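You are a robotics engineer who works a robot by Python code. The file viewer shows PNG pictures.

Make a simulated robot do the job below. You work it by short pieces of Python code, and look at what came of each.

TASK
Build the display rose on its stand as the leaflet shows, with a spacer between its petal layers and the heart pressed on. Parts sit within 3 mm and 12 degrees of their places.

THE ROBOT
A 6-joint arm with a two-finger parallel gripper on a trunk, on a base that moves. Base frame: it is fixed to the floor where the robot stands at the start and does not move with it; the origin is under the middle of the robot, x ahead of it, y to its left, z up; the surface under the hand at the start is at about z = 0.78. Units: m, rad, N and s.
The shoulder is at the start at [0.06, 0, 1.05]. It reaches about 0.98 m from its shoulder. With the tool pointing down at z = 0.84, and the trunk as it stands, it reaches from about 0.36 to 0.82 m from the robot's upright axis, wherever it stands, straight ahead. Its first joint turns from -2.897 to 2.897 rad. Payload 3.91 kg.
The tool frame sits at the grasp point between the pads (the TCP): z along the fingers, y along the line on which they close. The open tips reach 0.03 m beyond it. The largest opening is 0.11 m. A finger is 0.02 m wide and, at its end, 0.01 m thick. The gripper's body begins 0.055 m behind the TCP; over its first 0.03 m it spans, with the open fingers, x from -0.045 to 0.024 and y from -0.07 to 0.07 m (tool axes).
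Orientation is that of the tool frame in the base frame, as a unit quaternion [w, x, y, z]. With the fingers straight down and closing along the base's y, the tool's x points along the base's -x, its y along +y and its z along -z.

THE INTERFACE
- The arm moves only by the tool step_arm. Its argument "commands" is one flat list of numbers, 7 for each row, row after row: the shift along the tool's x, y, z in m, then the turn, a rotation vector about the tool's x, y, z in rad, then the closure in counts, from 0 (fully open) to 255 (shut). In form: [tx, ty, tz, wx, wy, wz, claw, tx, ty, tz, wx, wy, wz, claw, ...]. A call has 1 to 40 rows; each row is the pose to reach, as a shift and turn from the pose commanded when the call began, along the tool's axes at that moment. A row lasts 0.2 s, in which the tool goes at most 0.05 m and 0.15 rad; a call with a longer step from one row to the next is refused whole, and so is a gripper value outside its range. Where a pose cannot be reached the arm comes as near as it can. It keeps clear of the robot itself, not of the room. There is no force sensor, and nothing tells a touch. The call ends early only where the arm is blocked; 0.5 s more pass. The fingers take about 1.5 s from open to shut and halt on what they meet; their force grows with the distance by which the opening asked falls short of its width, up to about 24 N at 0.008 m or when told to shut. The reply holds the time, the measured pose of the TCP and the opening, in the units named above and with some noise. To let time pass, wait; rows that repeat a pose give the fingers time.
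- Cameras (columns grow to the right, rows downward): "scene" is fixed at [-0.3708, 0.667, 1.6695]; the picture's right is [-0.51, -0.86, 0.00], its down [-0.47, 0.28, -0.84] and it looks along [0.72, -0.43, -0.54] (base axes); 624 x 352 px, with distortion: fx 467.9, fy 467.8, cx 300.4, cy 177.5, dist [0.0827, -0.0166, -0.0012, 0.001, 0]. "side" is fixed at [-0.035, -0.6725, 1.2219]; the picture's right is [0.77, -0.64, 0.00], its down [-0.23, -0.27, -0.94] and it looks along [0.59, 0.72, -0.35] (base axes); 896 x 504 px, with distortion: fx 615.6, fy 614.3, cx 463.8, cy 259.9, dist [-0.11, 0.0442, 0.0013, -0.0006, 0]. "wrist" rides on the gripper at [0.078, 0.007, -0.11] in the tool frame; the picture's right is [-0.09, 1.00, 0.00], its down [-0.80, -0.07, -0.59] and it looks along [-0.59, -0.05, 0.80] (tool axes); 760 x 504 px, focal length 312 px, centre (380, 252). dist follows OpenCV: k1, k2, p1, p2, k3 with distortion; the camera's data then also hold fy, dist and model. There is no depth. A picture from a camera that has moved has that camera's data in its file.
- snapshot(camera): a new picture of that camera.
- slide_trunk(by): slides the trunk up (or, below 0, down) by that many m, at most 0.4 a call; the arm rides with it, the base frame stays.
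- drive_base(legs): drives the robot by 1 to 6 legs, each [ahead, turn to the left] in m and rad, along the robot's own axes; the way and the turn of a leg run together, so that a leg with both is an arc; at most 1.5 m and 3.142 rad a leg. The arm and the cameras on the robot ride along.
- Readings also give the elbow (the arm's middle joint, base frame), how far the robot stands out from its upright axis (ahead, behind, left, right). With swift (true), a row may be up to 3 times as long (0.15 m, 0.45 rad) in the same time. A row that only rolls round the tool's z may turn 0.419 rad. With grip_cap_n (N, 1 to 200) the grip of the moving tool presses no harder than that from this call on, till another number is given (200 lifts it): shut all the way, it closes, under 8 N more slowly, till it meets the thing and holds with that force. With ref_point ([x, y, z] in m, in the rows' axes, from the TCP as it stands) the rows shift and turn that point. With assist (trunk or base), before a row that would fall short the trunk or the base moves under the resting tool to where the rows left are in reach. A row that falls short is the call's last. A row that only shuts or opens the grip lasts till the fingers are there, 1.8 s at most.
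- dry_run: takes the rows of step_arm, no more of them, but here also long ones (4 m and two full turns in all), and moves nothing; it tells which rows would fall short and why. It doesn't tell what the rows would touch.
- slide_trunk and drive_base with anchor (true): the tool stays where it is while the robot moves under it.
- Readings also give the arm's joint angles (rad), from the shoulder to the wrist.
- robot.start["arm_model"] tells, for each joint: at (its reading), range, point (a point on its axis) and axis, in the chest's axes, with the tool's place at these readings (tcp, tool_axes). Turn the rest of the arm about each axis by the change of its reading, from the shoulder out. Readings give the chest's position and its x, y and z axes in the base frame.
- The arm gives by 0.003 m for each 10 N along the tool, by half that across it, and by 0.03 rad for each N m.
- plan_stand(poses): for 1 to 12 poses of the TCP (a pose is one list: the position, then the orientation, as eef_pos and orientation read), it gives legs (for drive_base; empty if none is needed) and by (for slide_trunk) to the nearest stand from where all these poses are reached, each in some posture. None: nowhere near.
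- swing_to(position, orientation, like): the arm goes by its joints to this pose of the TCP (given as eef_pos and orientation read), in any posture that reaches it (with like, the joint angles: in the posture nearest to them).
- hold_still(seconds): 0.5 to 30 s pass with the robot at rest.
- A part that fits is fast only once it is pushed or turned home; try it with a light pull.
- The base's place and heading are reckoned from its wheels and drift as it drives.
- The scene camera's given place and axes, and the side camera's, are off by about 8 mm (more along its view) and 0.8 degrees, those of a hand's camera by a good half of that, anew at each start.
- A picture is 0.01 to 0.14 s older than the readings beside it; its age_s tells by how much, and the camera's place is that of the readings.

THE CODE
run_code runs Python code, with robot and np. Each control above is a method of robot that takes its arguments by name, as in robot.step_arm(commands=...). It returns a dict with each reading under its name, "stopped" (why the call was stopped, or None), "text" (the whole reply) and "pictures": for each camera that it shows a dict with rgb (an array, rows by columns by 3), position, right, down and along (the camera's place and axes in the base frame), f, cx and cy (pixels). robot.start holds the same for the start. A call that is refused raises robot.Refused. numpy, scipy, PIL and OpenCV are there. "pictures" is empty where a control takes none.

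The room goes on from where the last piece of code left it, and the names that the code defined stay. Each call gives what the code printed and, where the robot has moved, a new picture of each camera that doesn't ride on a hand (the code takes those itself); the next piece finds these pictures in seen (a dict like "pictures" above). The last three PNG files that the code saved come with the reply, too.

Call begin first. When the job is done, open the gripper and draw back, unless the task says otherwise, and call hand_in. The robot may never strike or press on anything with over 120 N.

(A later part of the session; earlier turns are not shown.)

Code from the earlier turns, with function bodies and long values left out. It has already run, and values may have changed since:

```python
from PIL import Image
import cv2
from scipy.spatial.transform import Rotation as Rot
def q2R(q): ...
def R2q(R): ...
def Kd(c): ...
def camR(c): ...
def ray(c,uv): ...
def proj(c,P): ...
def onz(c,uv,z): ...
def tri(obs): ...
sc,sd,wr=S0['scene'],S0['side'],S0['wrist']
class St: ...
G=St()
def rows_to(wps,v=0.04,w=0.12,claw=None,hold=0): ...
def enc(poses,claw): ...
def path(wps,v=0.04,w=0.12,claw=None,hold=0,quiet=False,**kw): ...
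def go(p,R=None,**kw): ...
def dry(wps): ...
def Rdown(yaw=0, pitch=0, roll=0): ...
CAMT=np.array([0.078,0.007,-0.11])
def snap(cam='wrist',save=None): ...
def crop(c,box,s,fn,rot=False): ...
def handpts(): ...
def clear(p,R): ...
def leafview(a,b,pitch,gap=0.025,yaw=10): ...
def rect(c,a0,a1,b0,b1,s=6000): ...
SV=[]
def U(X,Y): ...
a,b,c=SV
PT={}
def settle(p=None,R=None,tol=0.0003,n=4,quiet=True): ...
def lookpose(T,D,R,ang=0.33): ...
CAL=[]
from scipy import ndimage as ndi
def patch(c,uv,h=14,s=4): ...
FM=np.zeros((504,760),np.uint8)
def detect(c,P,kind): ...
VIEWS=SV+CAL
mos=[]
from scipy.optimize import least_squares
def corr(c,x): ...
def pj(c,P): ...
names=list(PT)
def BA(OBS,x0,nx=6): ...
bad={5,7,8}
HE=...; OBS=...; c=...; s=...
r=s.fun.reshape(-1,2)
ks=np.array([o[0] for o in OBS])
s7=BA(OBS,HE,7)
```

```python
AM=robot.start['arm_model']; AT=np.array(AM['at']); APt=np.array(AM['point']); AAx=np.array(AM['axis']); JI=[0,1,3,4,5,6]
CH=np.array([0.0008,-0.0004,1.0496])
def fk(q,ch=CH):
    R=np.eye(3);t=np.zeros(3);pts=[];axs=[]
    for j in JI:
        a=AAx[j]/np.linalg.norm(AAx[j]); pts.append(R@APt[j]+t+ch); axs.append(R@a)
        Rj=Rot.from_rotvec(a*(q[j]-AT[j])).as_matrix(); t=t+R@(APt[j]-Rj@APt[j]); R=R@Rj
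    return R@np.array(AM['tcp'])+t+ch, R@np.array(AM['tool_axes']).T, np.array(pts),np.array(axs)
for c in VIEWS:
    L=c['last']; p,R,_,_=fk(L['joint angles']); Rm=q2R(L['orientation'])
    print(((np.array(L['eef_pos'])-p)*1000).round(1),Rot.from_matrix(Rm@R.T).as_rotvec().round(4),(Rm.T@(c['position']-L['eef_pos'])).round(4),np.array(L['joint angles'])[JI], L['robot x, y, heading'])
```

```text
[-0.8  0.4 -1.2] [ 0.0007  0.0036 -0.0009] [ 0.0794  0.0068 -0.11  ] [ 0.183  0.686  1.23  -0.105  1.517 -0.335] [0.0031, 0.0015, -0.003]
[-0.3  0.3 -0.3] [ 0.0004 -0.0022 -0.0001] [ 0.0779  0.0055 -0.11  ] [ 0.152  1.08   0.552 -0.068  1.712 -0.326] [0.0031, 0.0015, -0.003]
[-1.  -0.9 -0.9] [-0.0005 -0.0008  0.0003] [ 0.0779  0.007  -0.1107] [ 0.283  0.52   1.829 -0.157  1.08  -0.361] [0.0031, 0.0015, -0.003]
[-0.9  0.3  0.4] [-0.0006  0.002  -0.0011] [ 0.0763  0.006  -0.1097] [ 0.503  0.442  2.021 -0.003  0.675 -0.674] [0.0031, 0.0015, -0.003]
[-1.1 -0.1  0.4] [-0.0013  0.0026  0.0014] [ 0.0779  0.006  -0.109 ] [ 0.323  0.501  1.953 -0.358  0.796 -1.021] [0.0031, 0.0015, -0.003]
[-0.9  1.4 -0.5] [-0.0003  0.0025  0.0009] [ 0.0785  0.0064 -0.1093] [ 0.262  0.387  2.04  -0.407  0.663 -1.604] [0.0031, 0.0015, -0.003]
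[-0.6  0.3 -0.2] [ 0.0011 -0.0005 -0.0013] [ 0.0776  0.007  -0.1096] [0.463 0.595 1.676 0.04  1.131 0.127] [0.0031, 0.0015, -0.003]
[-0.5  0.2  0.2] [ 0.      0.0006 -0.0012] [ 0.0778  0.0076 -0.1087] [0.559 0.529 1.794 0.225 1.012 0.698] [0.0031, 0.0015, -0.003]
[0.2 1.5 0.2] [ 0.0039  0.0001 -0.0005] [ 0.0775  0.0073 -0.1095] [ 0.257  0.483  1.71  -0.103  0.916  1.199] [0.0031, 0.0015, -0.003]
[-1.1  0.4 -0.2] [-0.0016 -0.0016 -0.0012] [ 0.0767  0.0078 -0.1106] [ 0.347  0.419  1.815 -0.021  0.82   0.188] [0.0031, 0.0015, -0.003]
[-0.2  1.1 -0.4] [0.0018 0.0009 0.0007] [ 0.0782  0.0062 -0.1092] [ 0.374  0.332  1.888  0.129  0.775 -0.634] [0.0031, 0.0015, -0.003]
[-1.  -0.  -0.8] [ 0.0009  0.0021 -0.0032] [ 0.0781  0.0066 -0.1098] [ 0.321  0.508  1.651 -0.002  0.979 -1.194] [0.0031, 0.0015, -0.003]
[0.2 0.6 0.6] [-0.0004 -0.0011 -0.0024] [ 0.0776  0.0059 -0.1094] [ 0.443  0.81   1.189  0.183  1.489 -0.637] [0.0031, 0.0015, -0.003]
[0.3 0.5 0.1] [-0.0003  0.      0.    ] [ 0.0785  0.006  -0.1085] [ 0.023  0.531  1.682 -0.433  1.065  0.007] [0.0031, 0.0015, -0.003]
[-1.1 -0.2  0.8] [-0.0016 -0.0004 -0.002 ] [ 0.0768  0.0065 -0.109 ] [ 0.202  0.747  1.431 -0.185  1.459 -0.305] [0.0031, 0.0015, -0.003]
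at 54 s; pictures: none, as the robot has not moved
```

```python
PT['P1']=np.array([0.722,0.040,0.805])
RC0=np.array([[-1,0,0],[0,1,0],[0,0,-1.]]).T@camR(wr)
def toolpose(c,src):
    L=c['last']
    if src=='eef': return np.array(L['eef_pos']),q2R(L['orientation'])
    if src=='fk': return fk(L['joint angles'])[:2]
    if src=='cmd': return c['cmd_p'],c['cmd_R']
    if src=='cam':
        R=camR(c)@RC0.T; return c['position']-R@CAMT,R
def mk(c,p,R):
    d=dict(c); d['position']=p+R@CAMT; d['right'],d['down'],d['along']=(R@RC0).T; return d
V0=list(VIEWS)
OB=[o for o in OBS if o[1]!='P1']
for src in('cam','eef','fk','cmd'):
    VIEWS=[mk(c,*toolpose(c,src)) for c in V0]
    s=BA(OB,HE); r=s.fun.reshape(-1,2); ks=np.array([o[0] for o in OB])
    print(src,s.x[:6],np.sqrt(np.mean(s.fun**2)), np.array([r[ks==k].mean(0) for k in range(len(V0))]).std(0))
    print('   z',s.x[6:].reshape(-1,3)[:,2])
VIEWS=V0
for c in V0:
    print(*[((toolpose(c,src)[0]-c['cmd_p'])*1000).round(1) for src in('cam','eef','fk')],*[(Rot.from_matrix(toolpose(c,src)[1]@c['cmd_R'].T).as_rotvec()*1000).round(0) for src in('cam','eef','fk')])
```

```text
cam [ 0.0014 -0.0005  0.0056 -0.0129 -0.0031 -0.003 ] 0.672809354163527 [0.4606 0.586 ]
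   z [0.8156 0.8164 0.8164 0.804  0.8049 0.8056 0.805  0.8076 0.8071 0.8054 0.8057 0.8069 0.8023 0.8032 0.8016 0.8021 0.8002 0.8105]
eef [ 0.0004  0.0012  0.0058 -0.0064  0.0012 -0.0069] 0.5895977339800293 [0.3728 0.5559]
   z [0.8156 0.8158 0.8159 0.8037 0.8031 0.8032 0.841  0.8064 0.807  0.8055 0.8058 0.8065 0.8021 0.8023 0.8016 0.8017 0.8021 0.8096]
fk [-0.0004  0.0015  0.0066 -0.0047  0.0033 -0.0033] 0.5309805952117054 [0.4664 0.4356]
   z [0.8161 0.816  0.8158 0.8025 0.8022 0.8028 0.8079 0.8075 0.8081 0.8066 0.8064 0.8071 0.8023 0.8024 0.8014 0.8021 0.8021 0.8098]
cmd [ 0.0001  0.0009  0.0091 -0.0036  0.0026 -0.0066] 0.9696635361607608 [0.7909 0.8421]
   z [0.8166 0.8163 0.8163 0.8016 0.8017 0.8023 0.7449 0.8049 0.804  0.8055 0.805  0.8055 0.8014 0.8022 0.8019 0.8012 0.8025 0.8098]
[ 0.2  1.8 -0.2] [ 1.4  2.3 -0.7] [2.2 1.9 0.5] [ 2. -2. -1.] [ 3. -1. -3.] [ 2. -5. -2.]
[ 1.5 -1.4 -0.5] [ 1.3  0.  -0.5] [ 1.6 -0.3 -0.2] [-1.  2. -1.] [-0.  2. -3.] [-1.  4. -3.]
[-1.2  1.6  0.1] [-1.6  1.6 -0.6] [-0.6  2.5  0.3] [-3. -3. -2.] [-3. -2. -2.] [-2. -1. -2.]
[ 3.2  0.9 -0.4] [ 1.1  1.4 -0.2] [ 2.1  1.1 -0.6] [-4. -2. -0.] [-4. -0. -2.] [-3. -2. -1.]
[ 1.4 -0.7 -0.8] [ 0.3 -0.2  0. ] [ 1.4 -0.1 -0.4] [0. 1. 2.] [-3.  4.  5.] [-2.  1.  4.]
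[ 2.2  0.8 -0.6] [ 1.4  1.3 -0.2] [ 2.4 -0.1  0.3] [0. 0. 2.] [-1.  2.  1.] [-1. -1.  0.]
[ 1.5 -0.1 -1.1] [ 1.2  0.3 -0.7] [ 1.7 -0.  -0.5] [-2.  1. -2.] [-0.  1. -2.] [-1.  2. -1.]
[ 2.3 -0.4 -1.2] [ 1.8 -0.9  0.2] [ 2.3 -1.1 -0. ] [1. 6. 3.] [-0.  6.  1.] [-0.  5.  2.]
[ 3.3 -0.1 -1.4] [ 2.8  0.8 -1.3] [ 2.5 -0.8 -1.5] [-2.  2.  2.] [2. 2. 1.] [-2.  2.  2.]
[ 2.3 -0.3 -0.8] [ 0.8 -0.5 -1.5] [ 1.9 -0.9 -1.3] [-2. -2.  3.] [-2. -3.  1.] [-1. -2.  2.]
[ 1.9 -0.6 -1.4] [ 1.8  0.4 -0.6] [ 2.  -0.8 -0.1] [-2. -1.  2.] [ 1. -0.  0.] [-1. -1. -0.]
[ 1.8 -0.2 -1. ] [ 1.5  0.1 -0.9] [ 2.6  0.1 -0.1] [-2. -2.  0.] [-2. -1. -2.] [-3. -3.  1.]
[ 2.1 -0.5 -0.9] [1.7 0.5 0.1] [ 1.5 -0.2 -0.5] [-3.  0.  2.] [-2.  0.  1.] [-1.  2.  4.]
[ 0.8 -1.5 -1. ] [1.3 0.  0. ] [ 1.  -0.5 -0.1] [ 0. -4.  4.] [ 0. -4.  4.] [ 1. -4.  4.]
[ 1.2  0.9 -0.8] [0.4 1.1 0.7] [ 1.5  1.3 -0.1] [-1. -2. -5.] [-2. -0. -6.] [-1.  0. -4.]
at 54 s; pictures: none, as the robot has not moved
```

```python
FKO=np.array([-0.00055,0.0003,0.0])
def fused(c):
    ps=[toolpose(c,s) for s in('cam','eef','fk')]
    p=(ps[0][0]+ps[1][0]+ps[2][0]+FKO)/3
    R=Rot.from_matrix(np.array([x[1] for x in ps])).mean().as_matrix()
    return p,R
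VIEWS=[mk(c,*fused(c)) for c in V0]
s=BA(OB,HE); HE=s.x[:6]; r=s.fun.reshape(-1,2)
print(HE,np.sqrt(np.mean(s.fun**2)), np.array([r[ks==k].mean(0) for k in range(len(V0))]).std(0))
for i,n in enumerate(names):
    if n!='P1': PT[n]=s.x[6:].reshape(-1,3)[i]; print(n,PT[n])
def W(c):
    p,R=fused(c); d=corr(mk(c,p,R),HE); d['tp']=p; d['tR']=R; return d
TIP=np.array([0.431,0.225,1.032])
RV=[]
path([([0.55,-0.1,1.15],Rdown(0,0)),([0.46,0.2,1.18],Rdown(0,0))])
for D,yaw,pit,ang in[(0.16,0,0,0.25),(0.12,25,0,0.2),(0.12,25,35,0.15),(0.11,70,50,0.15),(0.12,-30,40,0.15)]:
    R=Rdown(yaw,pit); p=lookpose(TIP,D,R,ang); print(p,clear(p,R),dry([(p,R)]))
```

```text
[ 0.0004  0.0007  0.006  -0.008   0.0007 -0.0044] 0.3836930067994677 [0.2853 0.2506]
s1 [ 0.5348 -0.1238  0.8157]
s2 [ 0.5431 -0.1733  0.8161]
s3 [ 0.5513 -0.2228  0.8161]
w3 [ 0.4703 -0.2573  0.8033]
w4 [ 0.4797 -0.3147  0.8034]
w5 [ 0.4893 -0.3724  0.8039]
P3 [ 0.763  -0.1242  0.807 ]
P2 [ 0.7789 -0.2805  0.8074]
P6 [ 0.6343 -0.1124  0.8057]
P4 [ 0.6408 -0.2126  0.8059]
P5 [ 0.6546 -0.3271  0.8068]
w1 [ 0.4504 -0.1425  0.8021]
w2 [ 0.4605 -0.2     0.8026]
l1 [ 0.4295 -0.0091  0.8015]
l2 [0.5085 0.0041 0.8019]
l3 [0.5877 0.0175 0.8016]
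cal [ 0.5533 -0.2976  0.81  ]
at [0.46 0.2  1.18] err mm [0.9 1.9 1.8] rot [-0.006 -0.002  0.   ] open 0.1102 t 57.0
[0.4694 0.218  1.077 ] (np.float64(0.066), np.float64(0.249), np.float64(1.047)) every row is in reach
[0.483  0.2415 1.0396] (np.float64(0.061), np.float64(0.212), np.float64(1.01)) every row is in reach
[0.4741 0.2374 1.0735] (np.float64(0.063), np.float64(0.228), np.float64(1.043)) every row is in reach
[0.4514 0.2607 1.0784] (np.float64(0.056), np.float64(0.222), np.float64(1.048)) every row is in reach
[0.4625 0.1987 1.0772] (np.float64(0.062), np.float64(0.228), np.float64(1.048)) every row is in reach
at 57 s; pictures: scene, side
```

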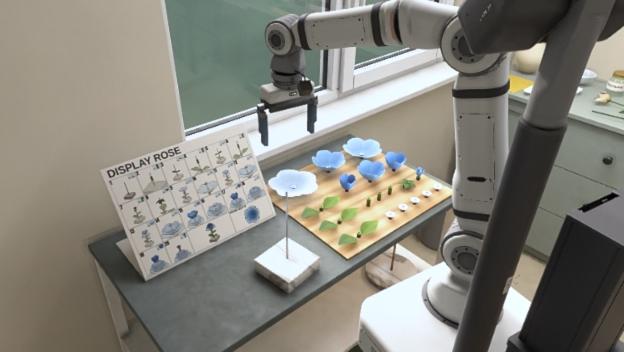

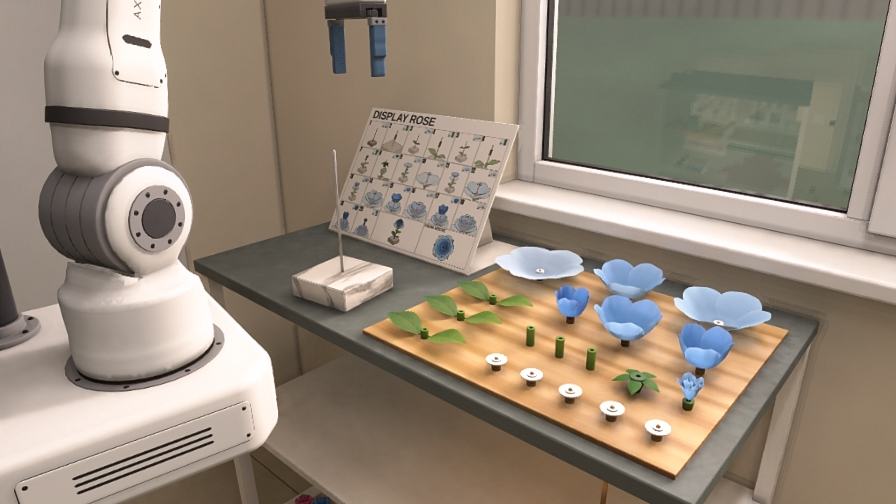

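```python
for D,yaw,pit,ang in[(0.16,0,0,0.33),(0.12,25,35,0.2),(0.11,70,50,0.2),(0.12,-30,40,0.2),(0.17,-20,-45,0.4),(0.17,40,-45,0.4)]:
    R=Rdown(yaw,pit); p=lookpose(TIP,D,R,ang); print(p,clear(p,R))
    assert clear(p,R)[0]>0.04 and clear(p,R)[2]>1.0
    path([(G.p+[0,0,0.03],None),(p+[0,0,0.03],R),(p,R)],hold=2,quiet=True); RV.append(snap())
Image.fromarray(np.vstack([np.hstack([RV[i*2+j]['rgb'][:310] for j in range(2)]) for i in range(3)])).save('a.png')
Image.fromarray(np.vstack([np.hstack([patch(RV[i*3+j],pj(W(RV[i*3+j]),TIP),40,6) for j in range(3)]) for i in range(2)])).save('b.png')
print([pj(W(c),TIP) for c in RV])
```

```text
[0.4572 0.218  1.0734] (np.float64(0.061), np.float64(0.258), np.float64(1.043))
[0.4702 0.2356 1.0693] (np.float64(0.059), np.float64(0.23), np.float64(1.039))
[0.4505 0.2581 1.0736] (np.float64(0.052), np.float64(0.221), np.float64(1.043))
[0.4592 0.2006 1.0726] (np.float64(0.059), np.float64(0.229), np.float64(1.043))
at [0.4592 0.2006 1.0726] err mm [-4.1 36.1 30.1] rot [ 0.043 -0.114  1.05 ] open 0.1102 t 65.9
[0.4674 0.2043 1.0566] (np.float64(0.061), np.float64(0.157), np.float64(1.028))
at [0.4674 0.2043 1.0566] err mm [-9.8 41.1 31.1] rot [ 0.043 -0.113  1.049] open 0.1102 t 69.5
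[0.4671 0.2462 1.0566] (np.float64(0.058), np.float64(0.149), np.float64(1.028))
at [0.4671 0.2462 1.0566] err mm [-46.6  21.4  29.1] rot [ 0.037 -0.116  1.047] open 0.1102 t 72.3
[array([392.0709, 140.912 ]), array([386.0979,  94.2024]), array([392.5081,  96.5101]), array([361.1138,  35.4413]), array([381.1719, 191.756 ]), array([382.2126, 179.3233])]
at 72 s; pictures: scene, side, a.png, b.png
```

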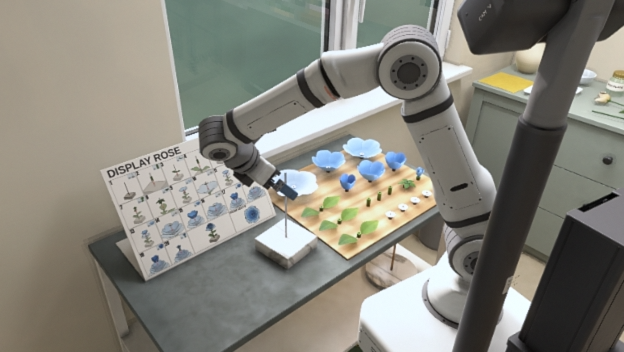

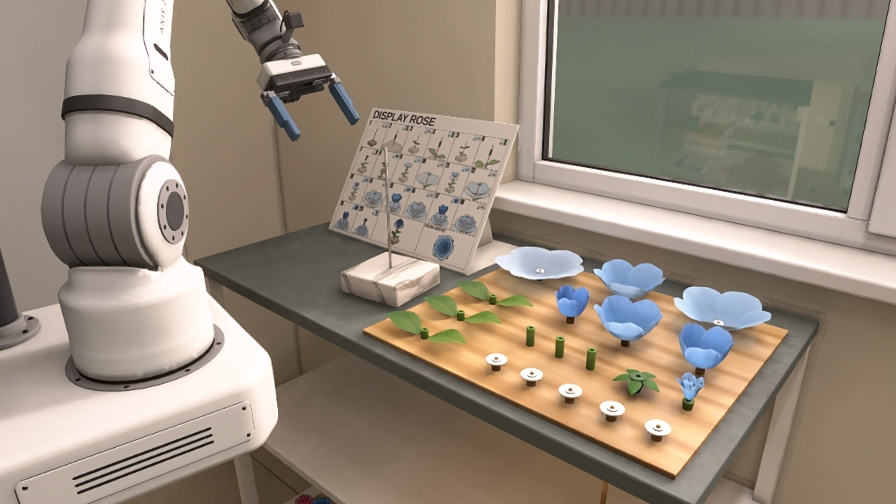

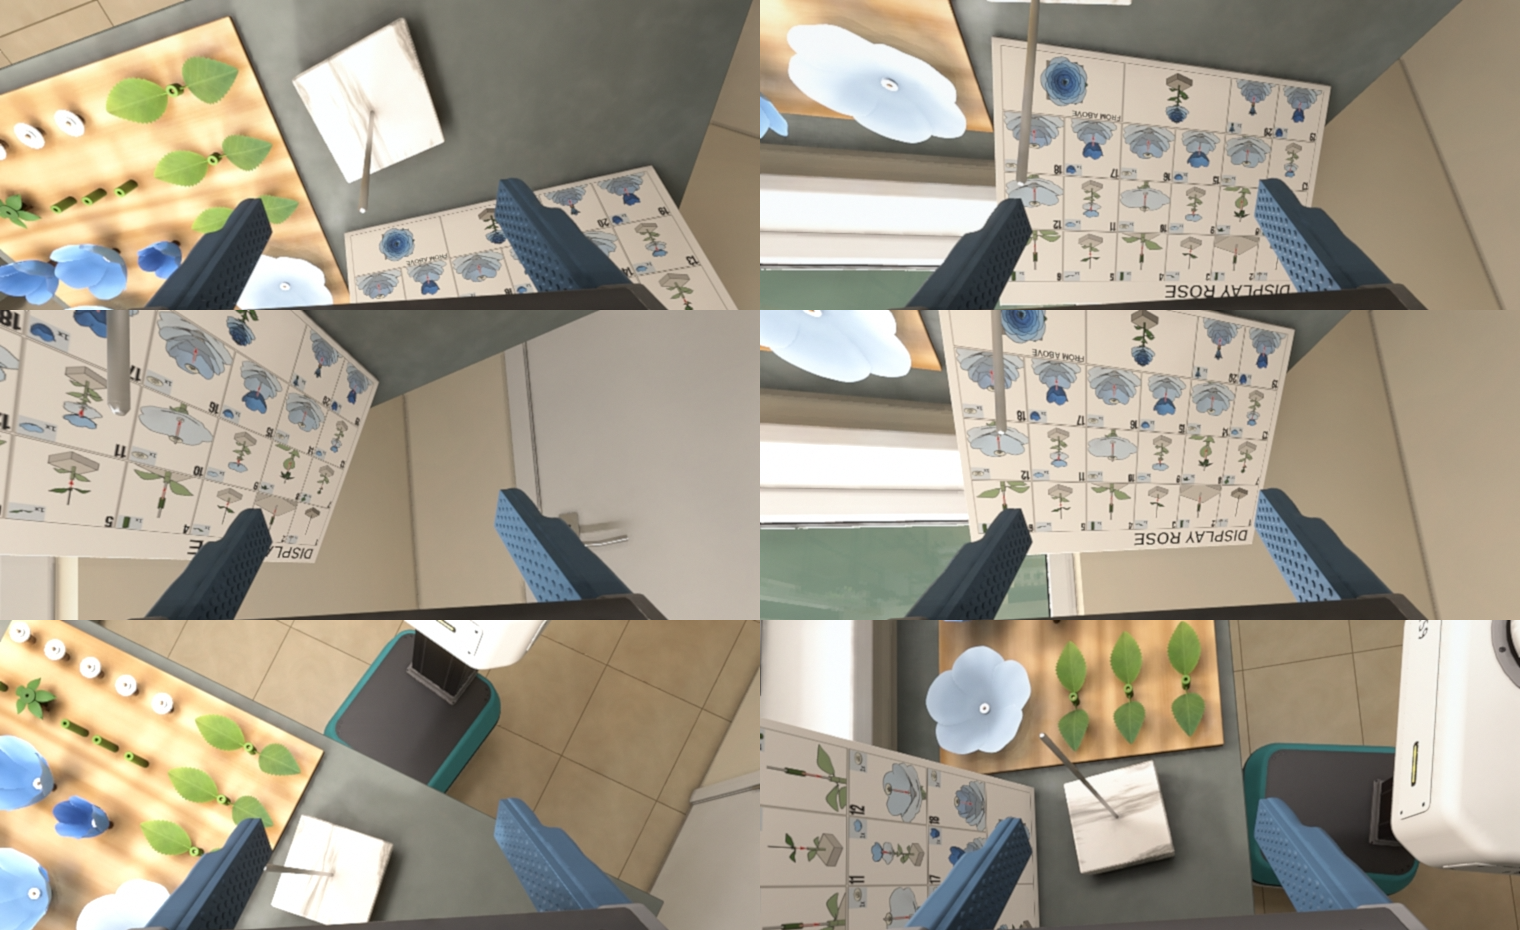

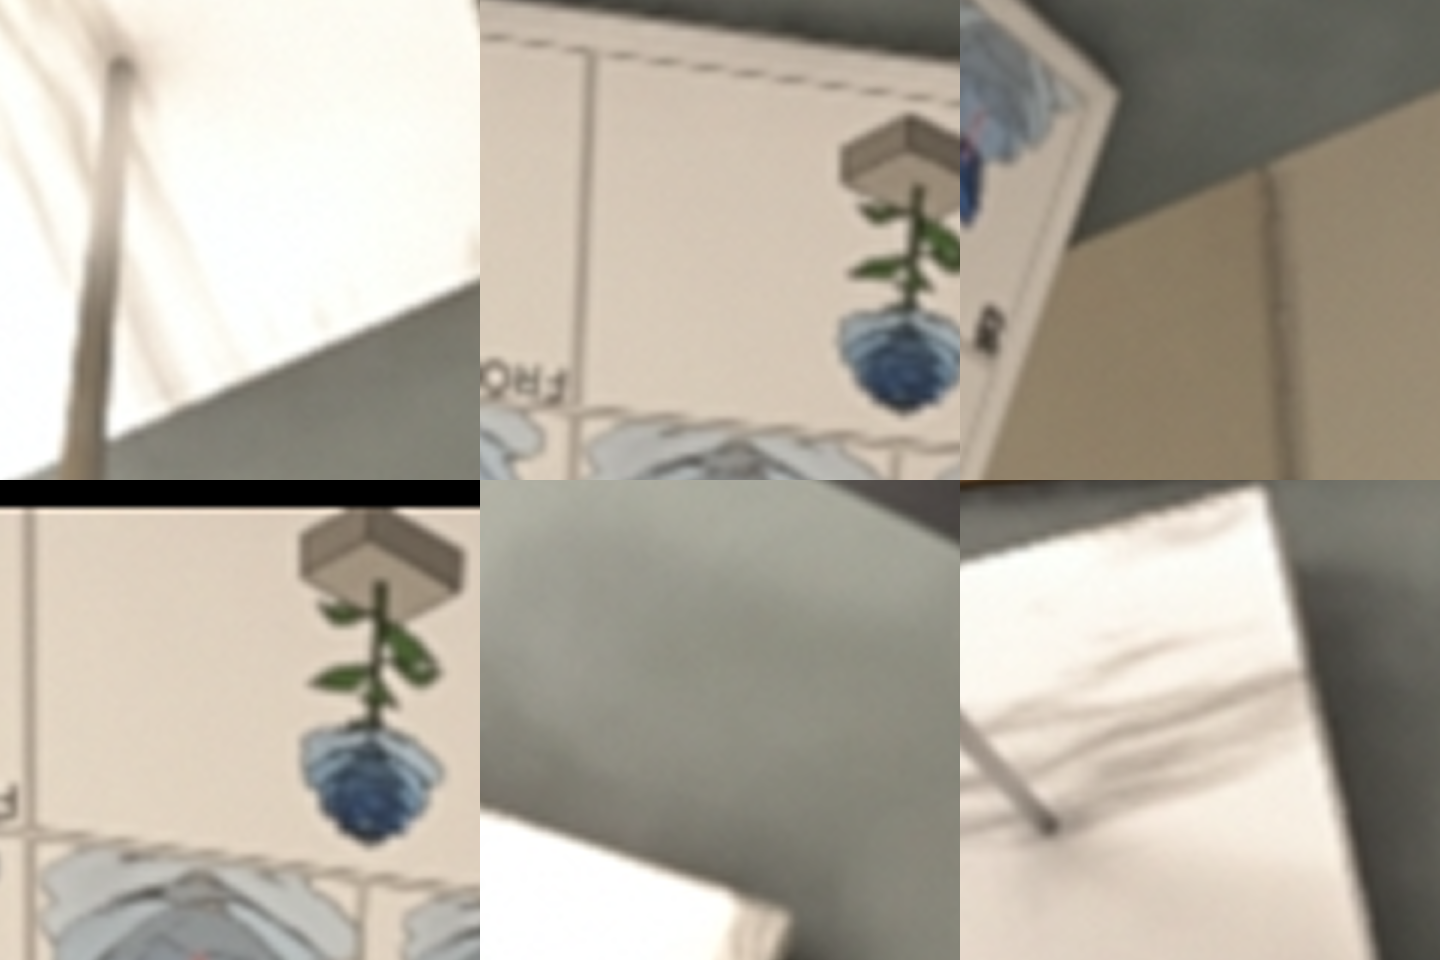

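```python
print(G.last['text'])
for c in RV: print(c['last']['time'],c['last']['eef_pos'],c['last']['joint angles'],c['last']['robot x, y, heading'],c['last']['chest position'],c['last']['stopped'])
w0=corr(mk(wr,np.array([0.4285,0.0107,1.0502]),Rdown()),HE)
print('start: base',onz(w0,(605,85),0.82),[onz(w0,u,0.82) for u in[(517,41),(541,165),(670,120)]])
c=W(RV[0]); print('RV0: base',onz(c,(372,112),0.82),[onz(c,u,0.82) for u in[(293,79),(348,182),(443,142),(404,17)]],'tip',onz(c,(362,210),1.03))
c=W(RV[4]); print('RV4: base',onz(c,(331,874-620),0.82))
c=W(RV[5]); print('RV5: base',onz(c,(1117-760,817-620),0.82),[onz(c,(u[0]-760,u[1]-620),0.82) for u in[(1064,787),(1152,761),(1174,853),(1080,872)]])
print('tip',tri([(W(RV[0]),(362,210)),(W(RV[1]),(1021-760,184))]),tri([(W(RV[2]),(118,412-310)),(W(RV[3]),(1001-760,433-310))]),tri([(W(RV[4]),(266,869-620)),(W(RV[5]),(1043-760,736-620))]))
print(tri([(seen['scene'],(286,236)),(seen['side'],(391,268))]))
Image.fromarray(RV[0]['rgb']).resize((1520,1008)).save('a.png')
```

```text
time: 72.3
eef_pos: [0.4205, 0.2676, 1.0857]
orientation: [0.192, 0.706, -0.615, 0.295]
opening: 0.1102
joint angles: [-0.887, 0.37, 0.0, 1.772, -0.572, 1.482, -0.625]
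elbow: [0.1725, 0.1386, 1.4107]
joints allow a turn about the tool's z of: [3.491, -2.269]
trunk travel left (down, up): [-0.475, 0.135]
robot x, y, heading: [0.0031, 0.0015, -0.003]
stands out: [0.49, 0.26, 0.461, 0.263]
chest position: [0.0009, -0.0003, 1.0496]
chest axes: [[1.0, 0.0, -0.0003], [0.0, 1.0, -0.0002], [0.0003, 0.0002, 1.0]]
58.7 [0.4581, 0.2164, 1.0746] [-0.499, 0.199, 0.0, 1.904, -0.002, 1.042, 0.501] [0.0031, 0.0015, -0.003] [0.0009, -0.0003, 1.0496] None
61.2 [0.4714, 0.2362, 1.0669] [-0.548, 0.033, 0.0, 2.246, -0.246, 0.258, 0.328] [0.0031, 0.0015, -0.003] [0.001, -0.0003, 1.0496] None
63.7 [0.452, 0.2571, 1.0724] [-0.316, 0.086, 0.0, 2.292, 1.396, 0.653, -2.04] [0.0031, 0.0015, -0.003] [0.0009, -0.0003, 1.0496] None
65.9 [0.4551, 0.2367, 1.1027] [-0.524, -0.086, 0.0, 2.349, 0.426, 0.08, -0.398] [0.0031, 0.0015, -0.003] [0.0007, -0.0004, 1.0496] None
69.5 [0.4576, 0.2454, 1.0877] [-0.579, 0.553, 0.0, 1.452, -0.061, 1.803, -0.124] [0.0031, 0.0015, -0.003] [0.0008, -0.0004, 1.0497] None
72.3 [0.4205, 0.2676, 1.0857] [-0.887, 0.37, 0.0, 1.772, -0.572, 1.482, -0.625] [0.0031, 0.0015, -0.003] [0.0009, -0.0003, 1.0496] None
start: base [0.4244 0.2278 0.82  ] [array([0.3816, 0.1376, 0.82  ]), array([0.5003, 0.1845, 0.82  ]), array([0.4629, 0.3048, 0.82  ])]
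RV0: base [0.4647 0.2067 0.82  ] [array([0.4267, 0.1296, 0.82  ]), array([0.5427, 0.1691, 0.82  ]), array([0.5033, 0.284 , 0.82  ]), array([0.3858, 0.2442, 0.82  ])] tip [0.4674 0.2064 1.03  ]
RV4: base [0.4992 0.1882 0.82  ]
RV5: base [0.4985 0.1899 0.82  ] [array([0.576 , 0.1545, 0.82  ]), array([0.4604, 0.1134, 0.82  ]), array([0.42  , 0.2302, 0.82  ]), array([0.5398, 0.2662, 0.82  ])]
tip (array([0.4551, 0.1993, 1.0553]), array([0.0101, 0.0101])) (array([0.5013, 0.1897, 1.0318]), array([0.0003, 0.0003])) (array([0.4994, 0.1888, 1.0314]), array([0.0007, 0.0007]))
(array([0.5071, 0.1865, 0.8263]), array([0.0021, 0.0021]))
at 72 s; pictures: a.png
```

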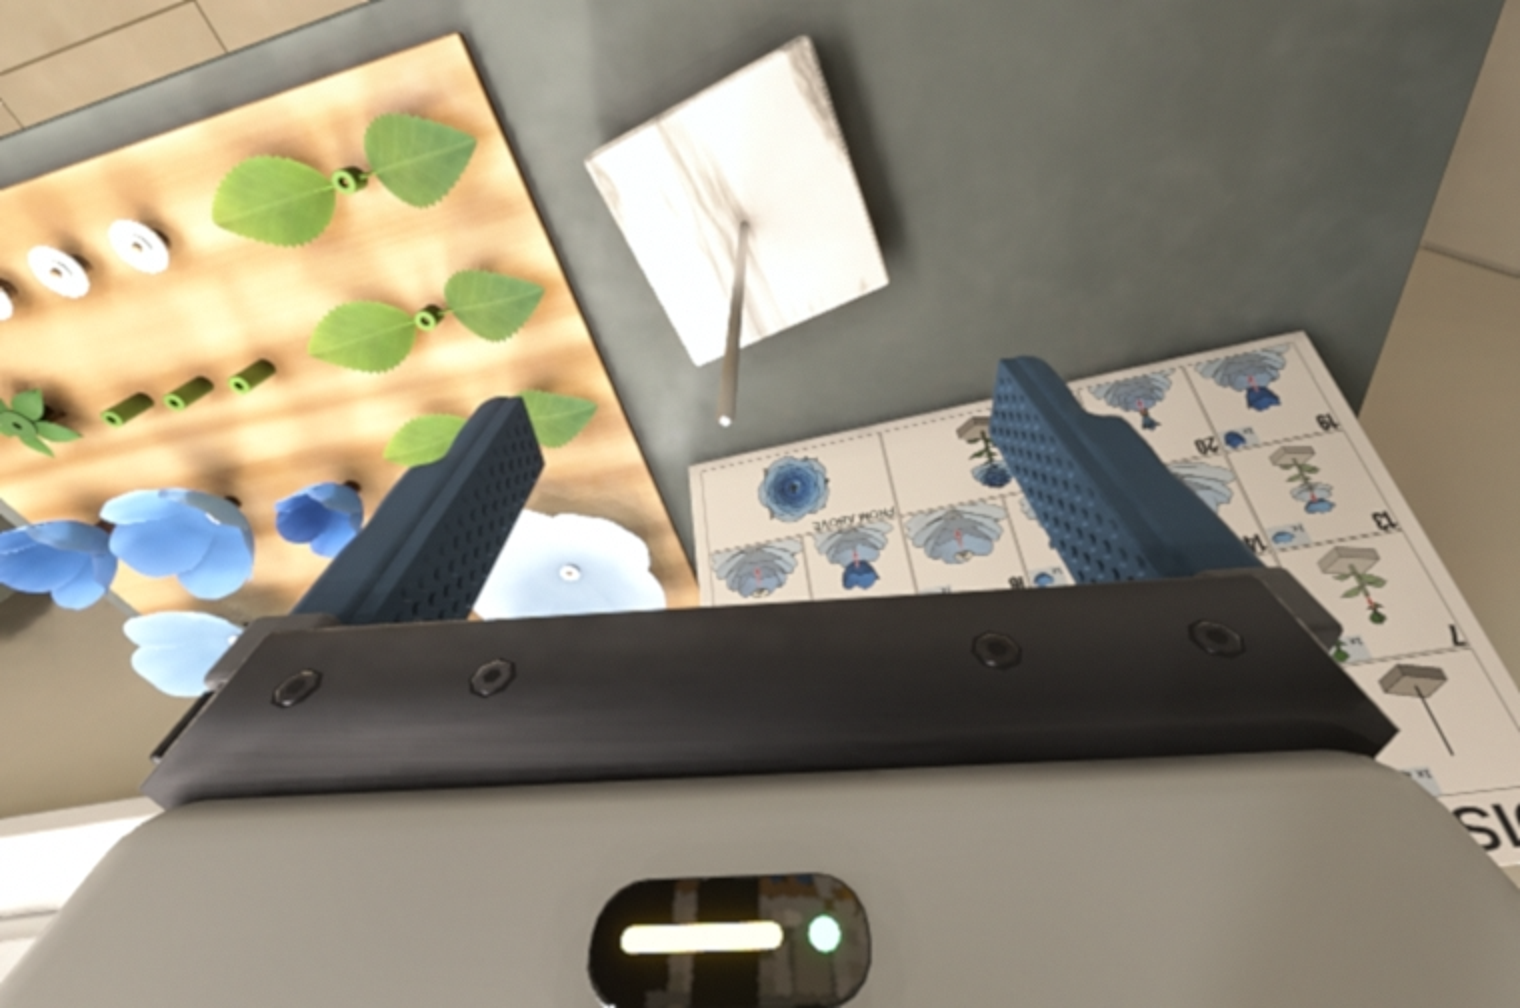

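```python
RNG=np.array(AM['range'])
def ik(p,R,q,ch=None):
    q=np.array(q,float); ch=G.ch if ch is None else ch
    for it in range(30):
        pp,RR,pts,axs=fk(q,ch); e=np.r_[p-pp,Rot.from_matrix(R@RR.T).as_rotvec()]
        if np.abs(e).max()<1e-5: break
        J=np.vstack([np.cross(axs,pp-pts).T,axs.T]); dq=np.linalg.solve(J.T@J+1e-7*np.eye(6),J.T@e)
        q[JI]+=dq*min(1,0.3/np.abs(dq).max())
    return q,np.abs(e).max()
def sync():
    r=robot.hold_still(seconds=0.5); G.last=r; G.p=np.array(r['eef_pos']); G.R=q2R(r['orientation']); G.ch=np.array(r['chest position'])
    p,R,_,_=fk(r['joint angles'],G.ch); G.p=(G.p+p+FKO)/2; G.R=Rot.from_matrix(np.array([G.R,R])).mean().as_matrix()
def check(poses,q=None):
    q=np.array(G.last['joint angles']) if q is None else q; Q=[q]; bad=None
    for p,R in poses:
        q,e=ik(p,R,q); Q.append(q)
        if e>1e-3: bad='no ik'
        m=np.minimum(q-RNG[:,0],RNG[:,1]-q)[JI]
        if m.min()<0.03: bad='limit joint %d'%JI[m.argmin()]
        if np.abs(Q[-1]-Q[-2]).max()>0.45: bad='fast joint'
        if bad: break
    return bad,np.array(Q)
def path(wps,v=0.04,w=0.12,claw=None,hold=0,quiet=False,force=False,**kw):
    poses,claw=rows_to(wps,v,w,claw,hold)
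    bad,Q=check(poses)
    if bad and not force: raise RuntimeError('check: %s %s'%(bad,Q[-1]))
    for i in range(0,len(poses),40):
        ch=poses[i:i+40]; cm=enc(ch,claw)
        t=robot.dry_run(commands=cm)['text']
        if 'every row is in reach' not in t: raise RuntimeError('dry: '+t)
        r=robot.step_arm(commands=cm,**kw)
        G.last=r; G.claw=claw; G.ch=np.array(r['chest position'])
        e=np.array(r['eef_pos'])-ch[-1][0]; er=Rot.from_matrix(q2R(r['orientation'])@ch[-1][1].T).as_rotvec()
        if r['stopped'] or np.linalg.norm(e)>0.008 or np.linalg.norm(er)>0.04 or 'short' in r['text']:
            print('STOPPED',e,er,r['stopped'],r['text']); sync()
            raise RuntimeError('stopped')
        G.p,G.R=ch[-1]
    if not quiet or np.linalg.norm(e)>0.004: print('at',G.p,'err mm',(e*1000).round(1),'rot',er.round(3),'open',r['opening'],'t',r['time'])
    return r
sync(); print(G.p,G.R)
print('RV1 tip',onz(W(RV[1]),(261,184),1.0315),'RV2',onz(W(RV[2]),(118,102),1.0315))
ROD=np.array([0.4995,0.189]); TIP=np.r_[ROD,1.0315]
path([(G.p+[0,0,0.05],None),([0.5,0.19,1.13],Rdown(20,0))],hold=2)
c=snap(); RV.append(c); robot.hold_still(seconds=5); c2=snap()
print(np.abs(c['rgb'].astype(float)-c2['rgb']).mean(), pj(W(c),TIP), pj(W(c),np.r_[ROD,0.82]))
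Image.fromarray(np.vstack([c['rgb'][:310],c2['rgb'][:310]])).resize((1520,1240)).save('a.png')
Image.fromarray(np.hstack([patch(RV[2],(118,102),24,10),patch(RV[3],(241,123),24,10),patch(RV[0],(362,210),24,10)])).save('b.png')
```

```text
[0.4202 0.2671 1.0863] [[ 0.0685 -0.9814  0.1792]
 [-0.7549 -0.1685 -0.6339]
 [ 0.6523 -0.0918 -0.7524]]
RV1 tip [0.5011 0.1888 1.0315] RV2 [0.5011 0.1897 1.0315]
at [0.5  0.19 1.13] err mm [ 1.2  0.3 -0.3] rot [0.005 0.007 0.003] open 0.1102 t 76.4
10.972509398496241 [379.0036 154.7438] [378.6716  93.7329]
at 81 s; pictures: scene, side, a.png, b.png
```

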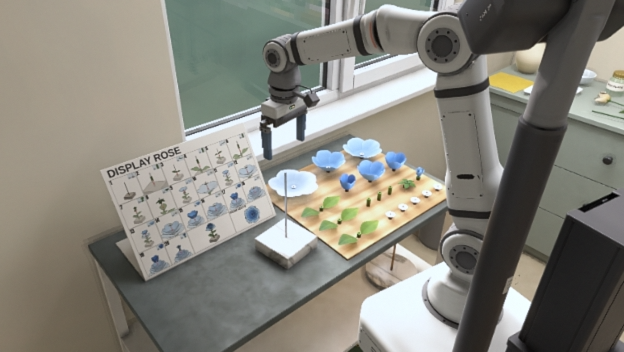

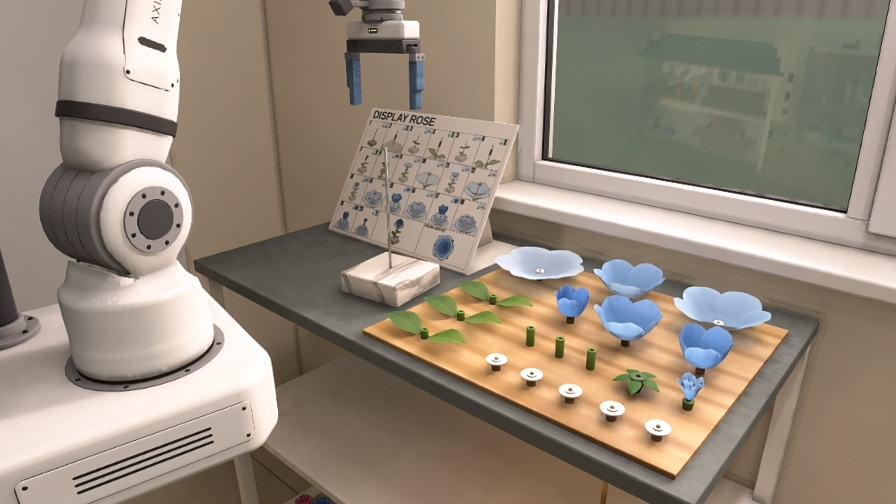

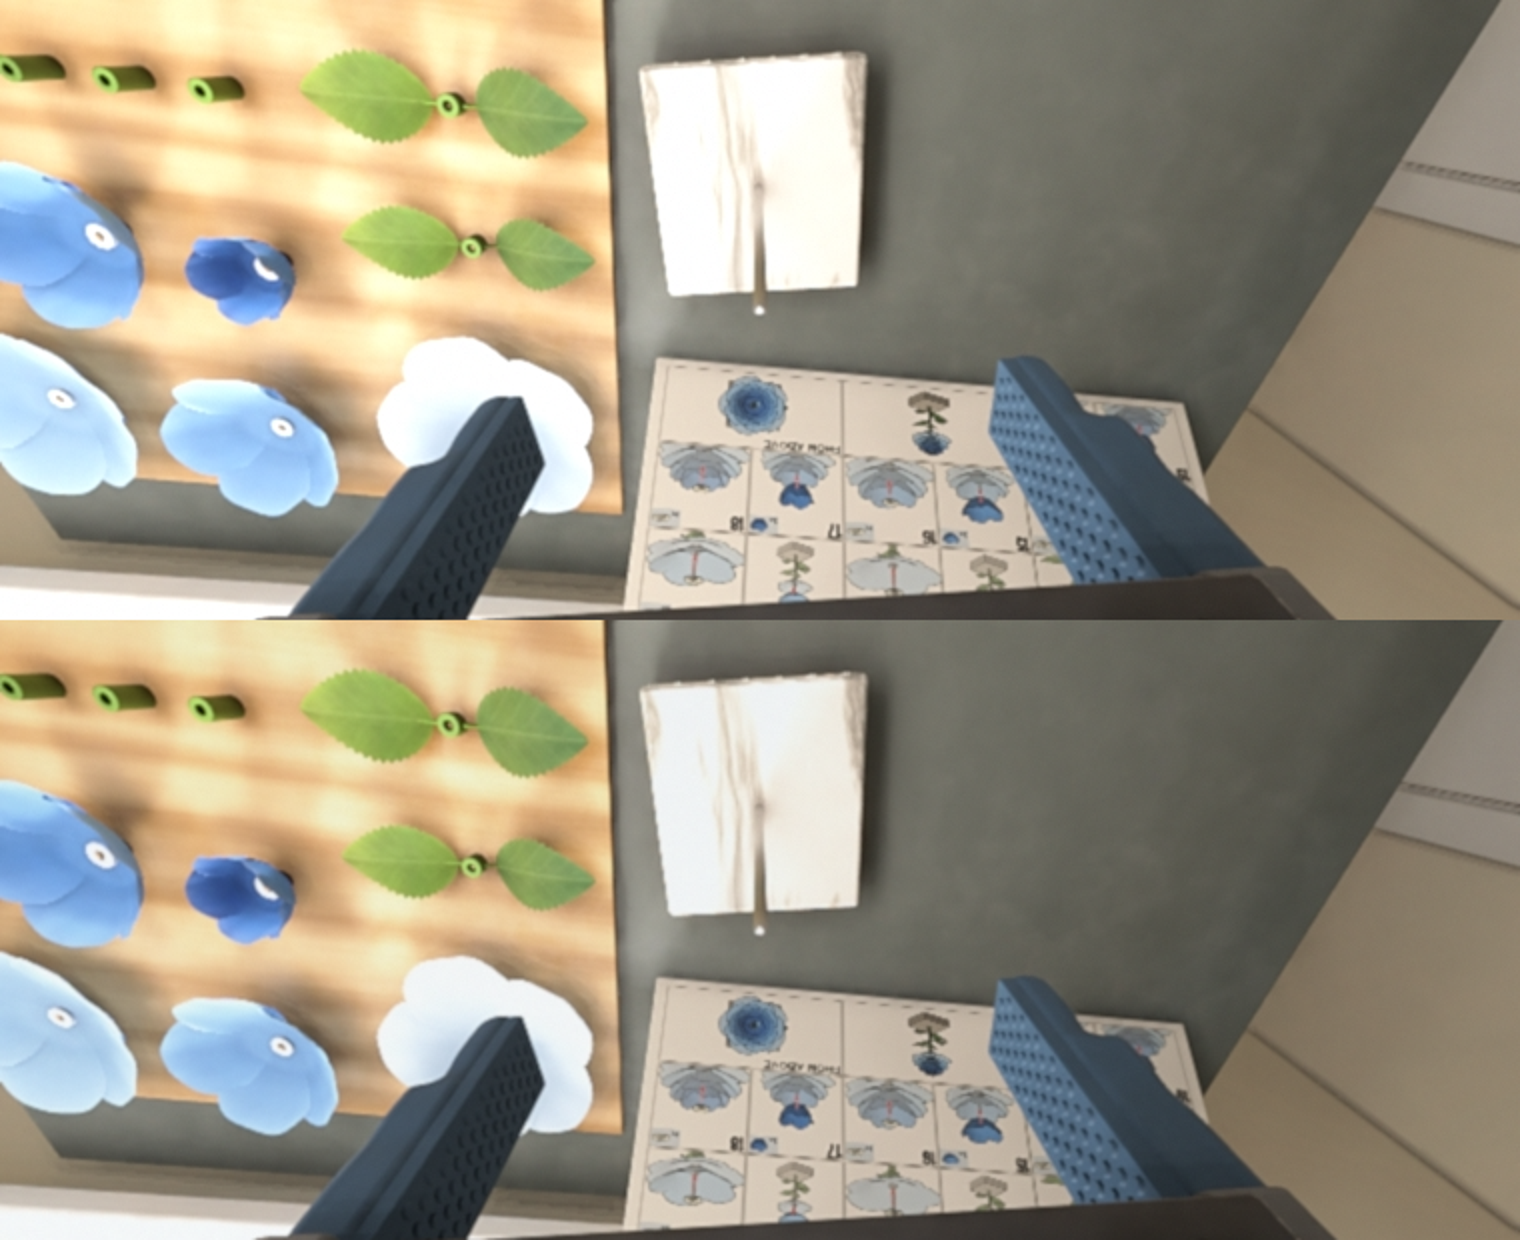

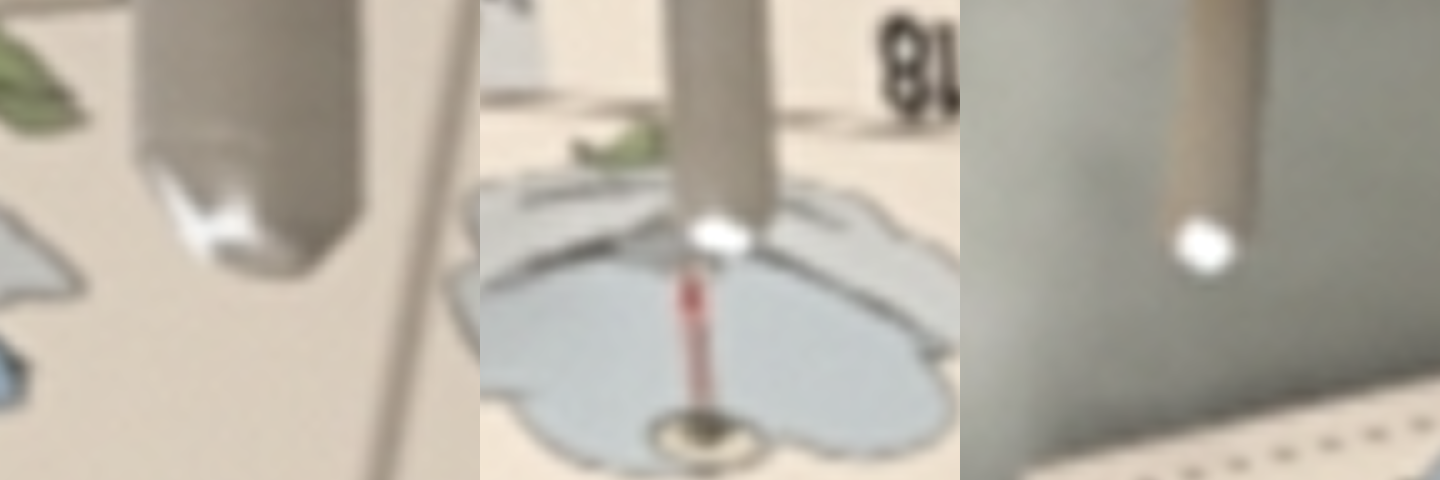

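```python
def TC():
    return corr(mk(wr,np.zeros(3),np.eye(3)),HE)   # camera in tool frame
tc=TC(); print(tc['position'],camR(tc))
def overlay(c,cam,polys,box,s,cols=None):
    im=np.ascontiguousarray(np.array(Image.fromarray(c['rgb']).crop(box).resize((int((box[2]-box[0])*s),int((box[3]-box[1])*s)),Image.BICUBIC)))
    for i,P in enumerate(polys):
        P=np.atleast_2d(P); uv=np.atleast_2d(proj(cam,P)); uv=((uv-box[:2])*s-0.5)*16
        col=(255,0,0) if cols is None else cols[i]
        if len(uv)==1: cv2.circle(im,tuple(uv[0].round().astype(int)),32,col,-1,cv2.LINE_AA,4)
        else: cv2.polylines(im,[uv.round().astype(np.int32)],False,col,1,cv2.LINE_AA,4)
    return im
def circ(C,r,ax=(0,0,1),n=40):
    ax=np.array(ax,float);ax/=np.linalg.norm(ax); a=np.cross(ax,[0.3,0.9,0.1]);a/=np.linalg.norm(a);b=np.cross(ax,a); t=np.linspace(0,2*np.pi,n)
    return np.array(C)+r*(np.cos(t)[:,None]*a+np.sin(t)[:,None]*b)
def pads(op): return [np.array([(-0.01,s*op/2,-0.04),(-0.01,s*op/2,0.03),(0.01,s*op/2,0.03),(0.01,s*op/2,-0.04)]) for s in(-1,1)]
def grip(claw,**kw):
    r=robot.step_arm(commands=[0,0,0,0,0,0,float(claw)]*2,**kw); G.claw=claw; G.last=r; return r['opening']
a=overlay(c2,tc,pads(0.11),(180,150,580,320),3.5)
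print(grip(200)); c3=snap(); b=overlay(c3,tc,pads(G.last['opening']),(180,150,580,320),3.5)
Image.fromarray(np.vstack([a,b])).save('a.png')
cw=W(c2); cw5=W(RV[5])
cs=[tri([(cw,(u[0]/2,(u[1]-620)/2)),(cw5,(v[0]-760,v[1]-620))]) for u,v in[((641,689),(1152,761)),((669,915),(1064,787)),((858,905),(1080,872)),((864,677),(1174,853))]]
print(cs)
c=W(V0[2]); pl=[]
for n in('s1','s2','s3'): pl+=[circ(PT[n],0.006),circ(PT[n],0.003),circ(PT[n]-[0,0,0.03],0.006)]
Image.fromarray(overlay(V0[2],c,pl,(280,215,440,265),9)).save('b.png')
```

```text
[ 0.0738  0.0071 -0.1056] [[-0.0847 -0.7969 -0.5982]
 [ 0.9964 -0.0668 -0.052 ]
 [ 0.0015 -0.6004  0.7997]]
0.0236
[(array([0.4604, 0.112 , 0.8169]), array([0.0005, 0.0005])), (array([0.5847, 0.1482, 0.8   ]), array([0.0002, 0.0002])), (array([0.5365, 0.2663, 0.8283]), array([0.0004, 0.0004])), (array([0.4214, 0.2292, 0.8094]), array([0.0009, 0.0009]))]
at 83 s; pictures: scene, side, a.png, b.png
```

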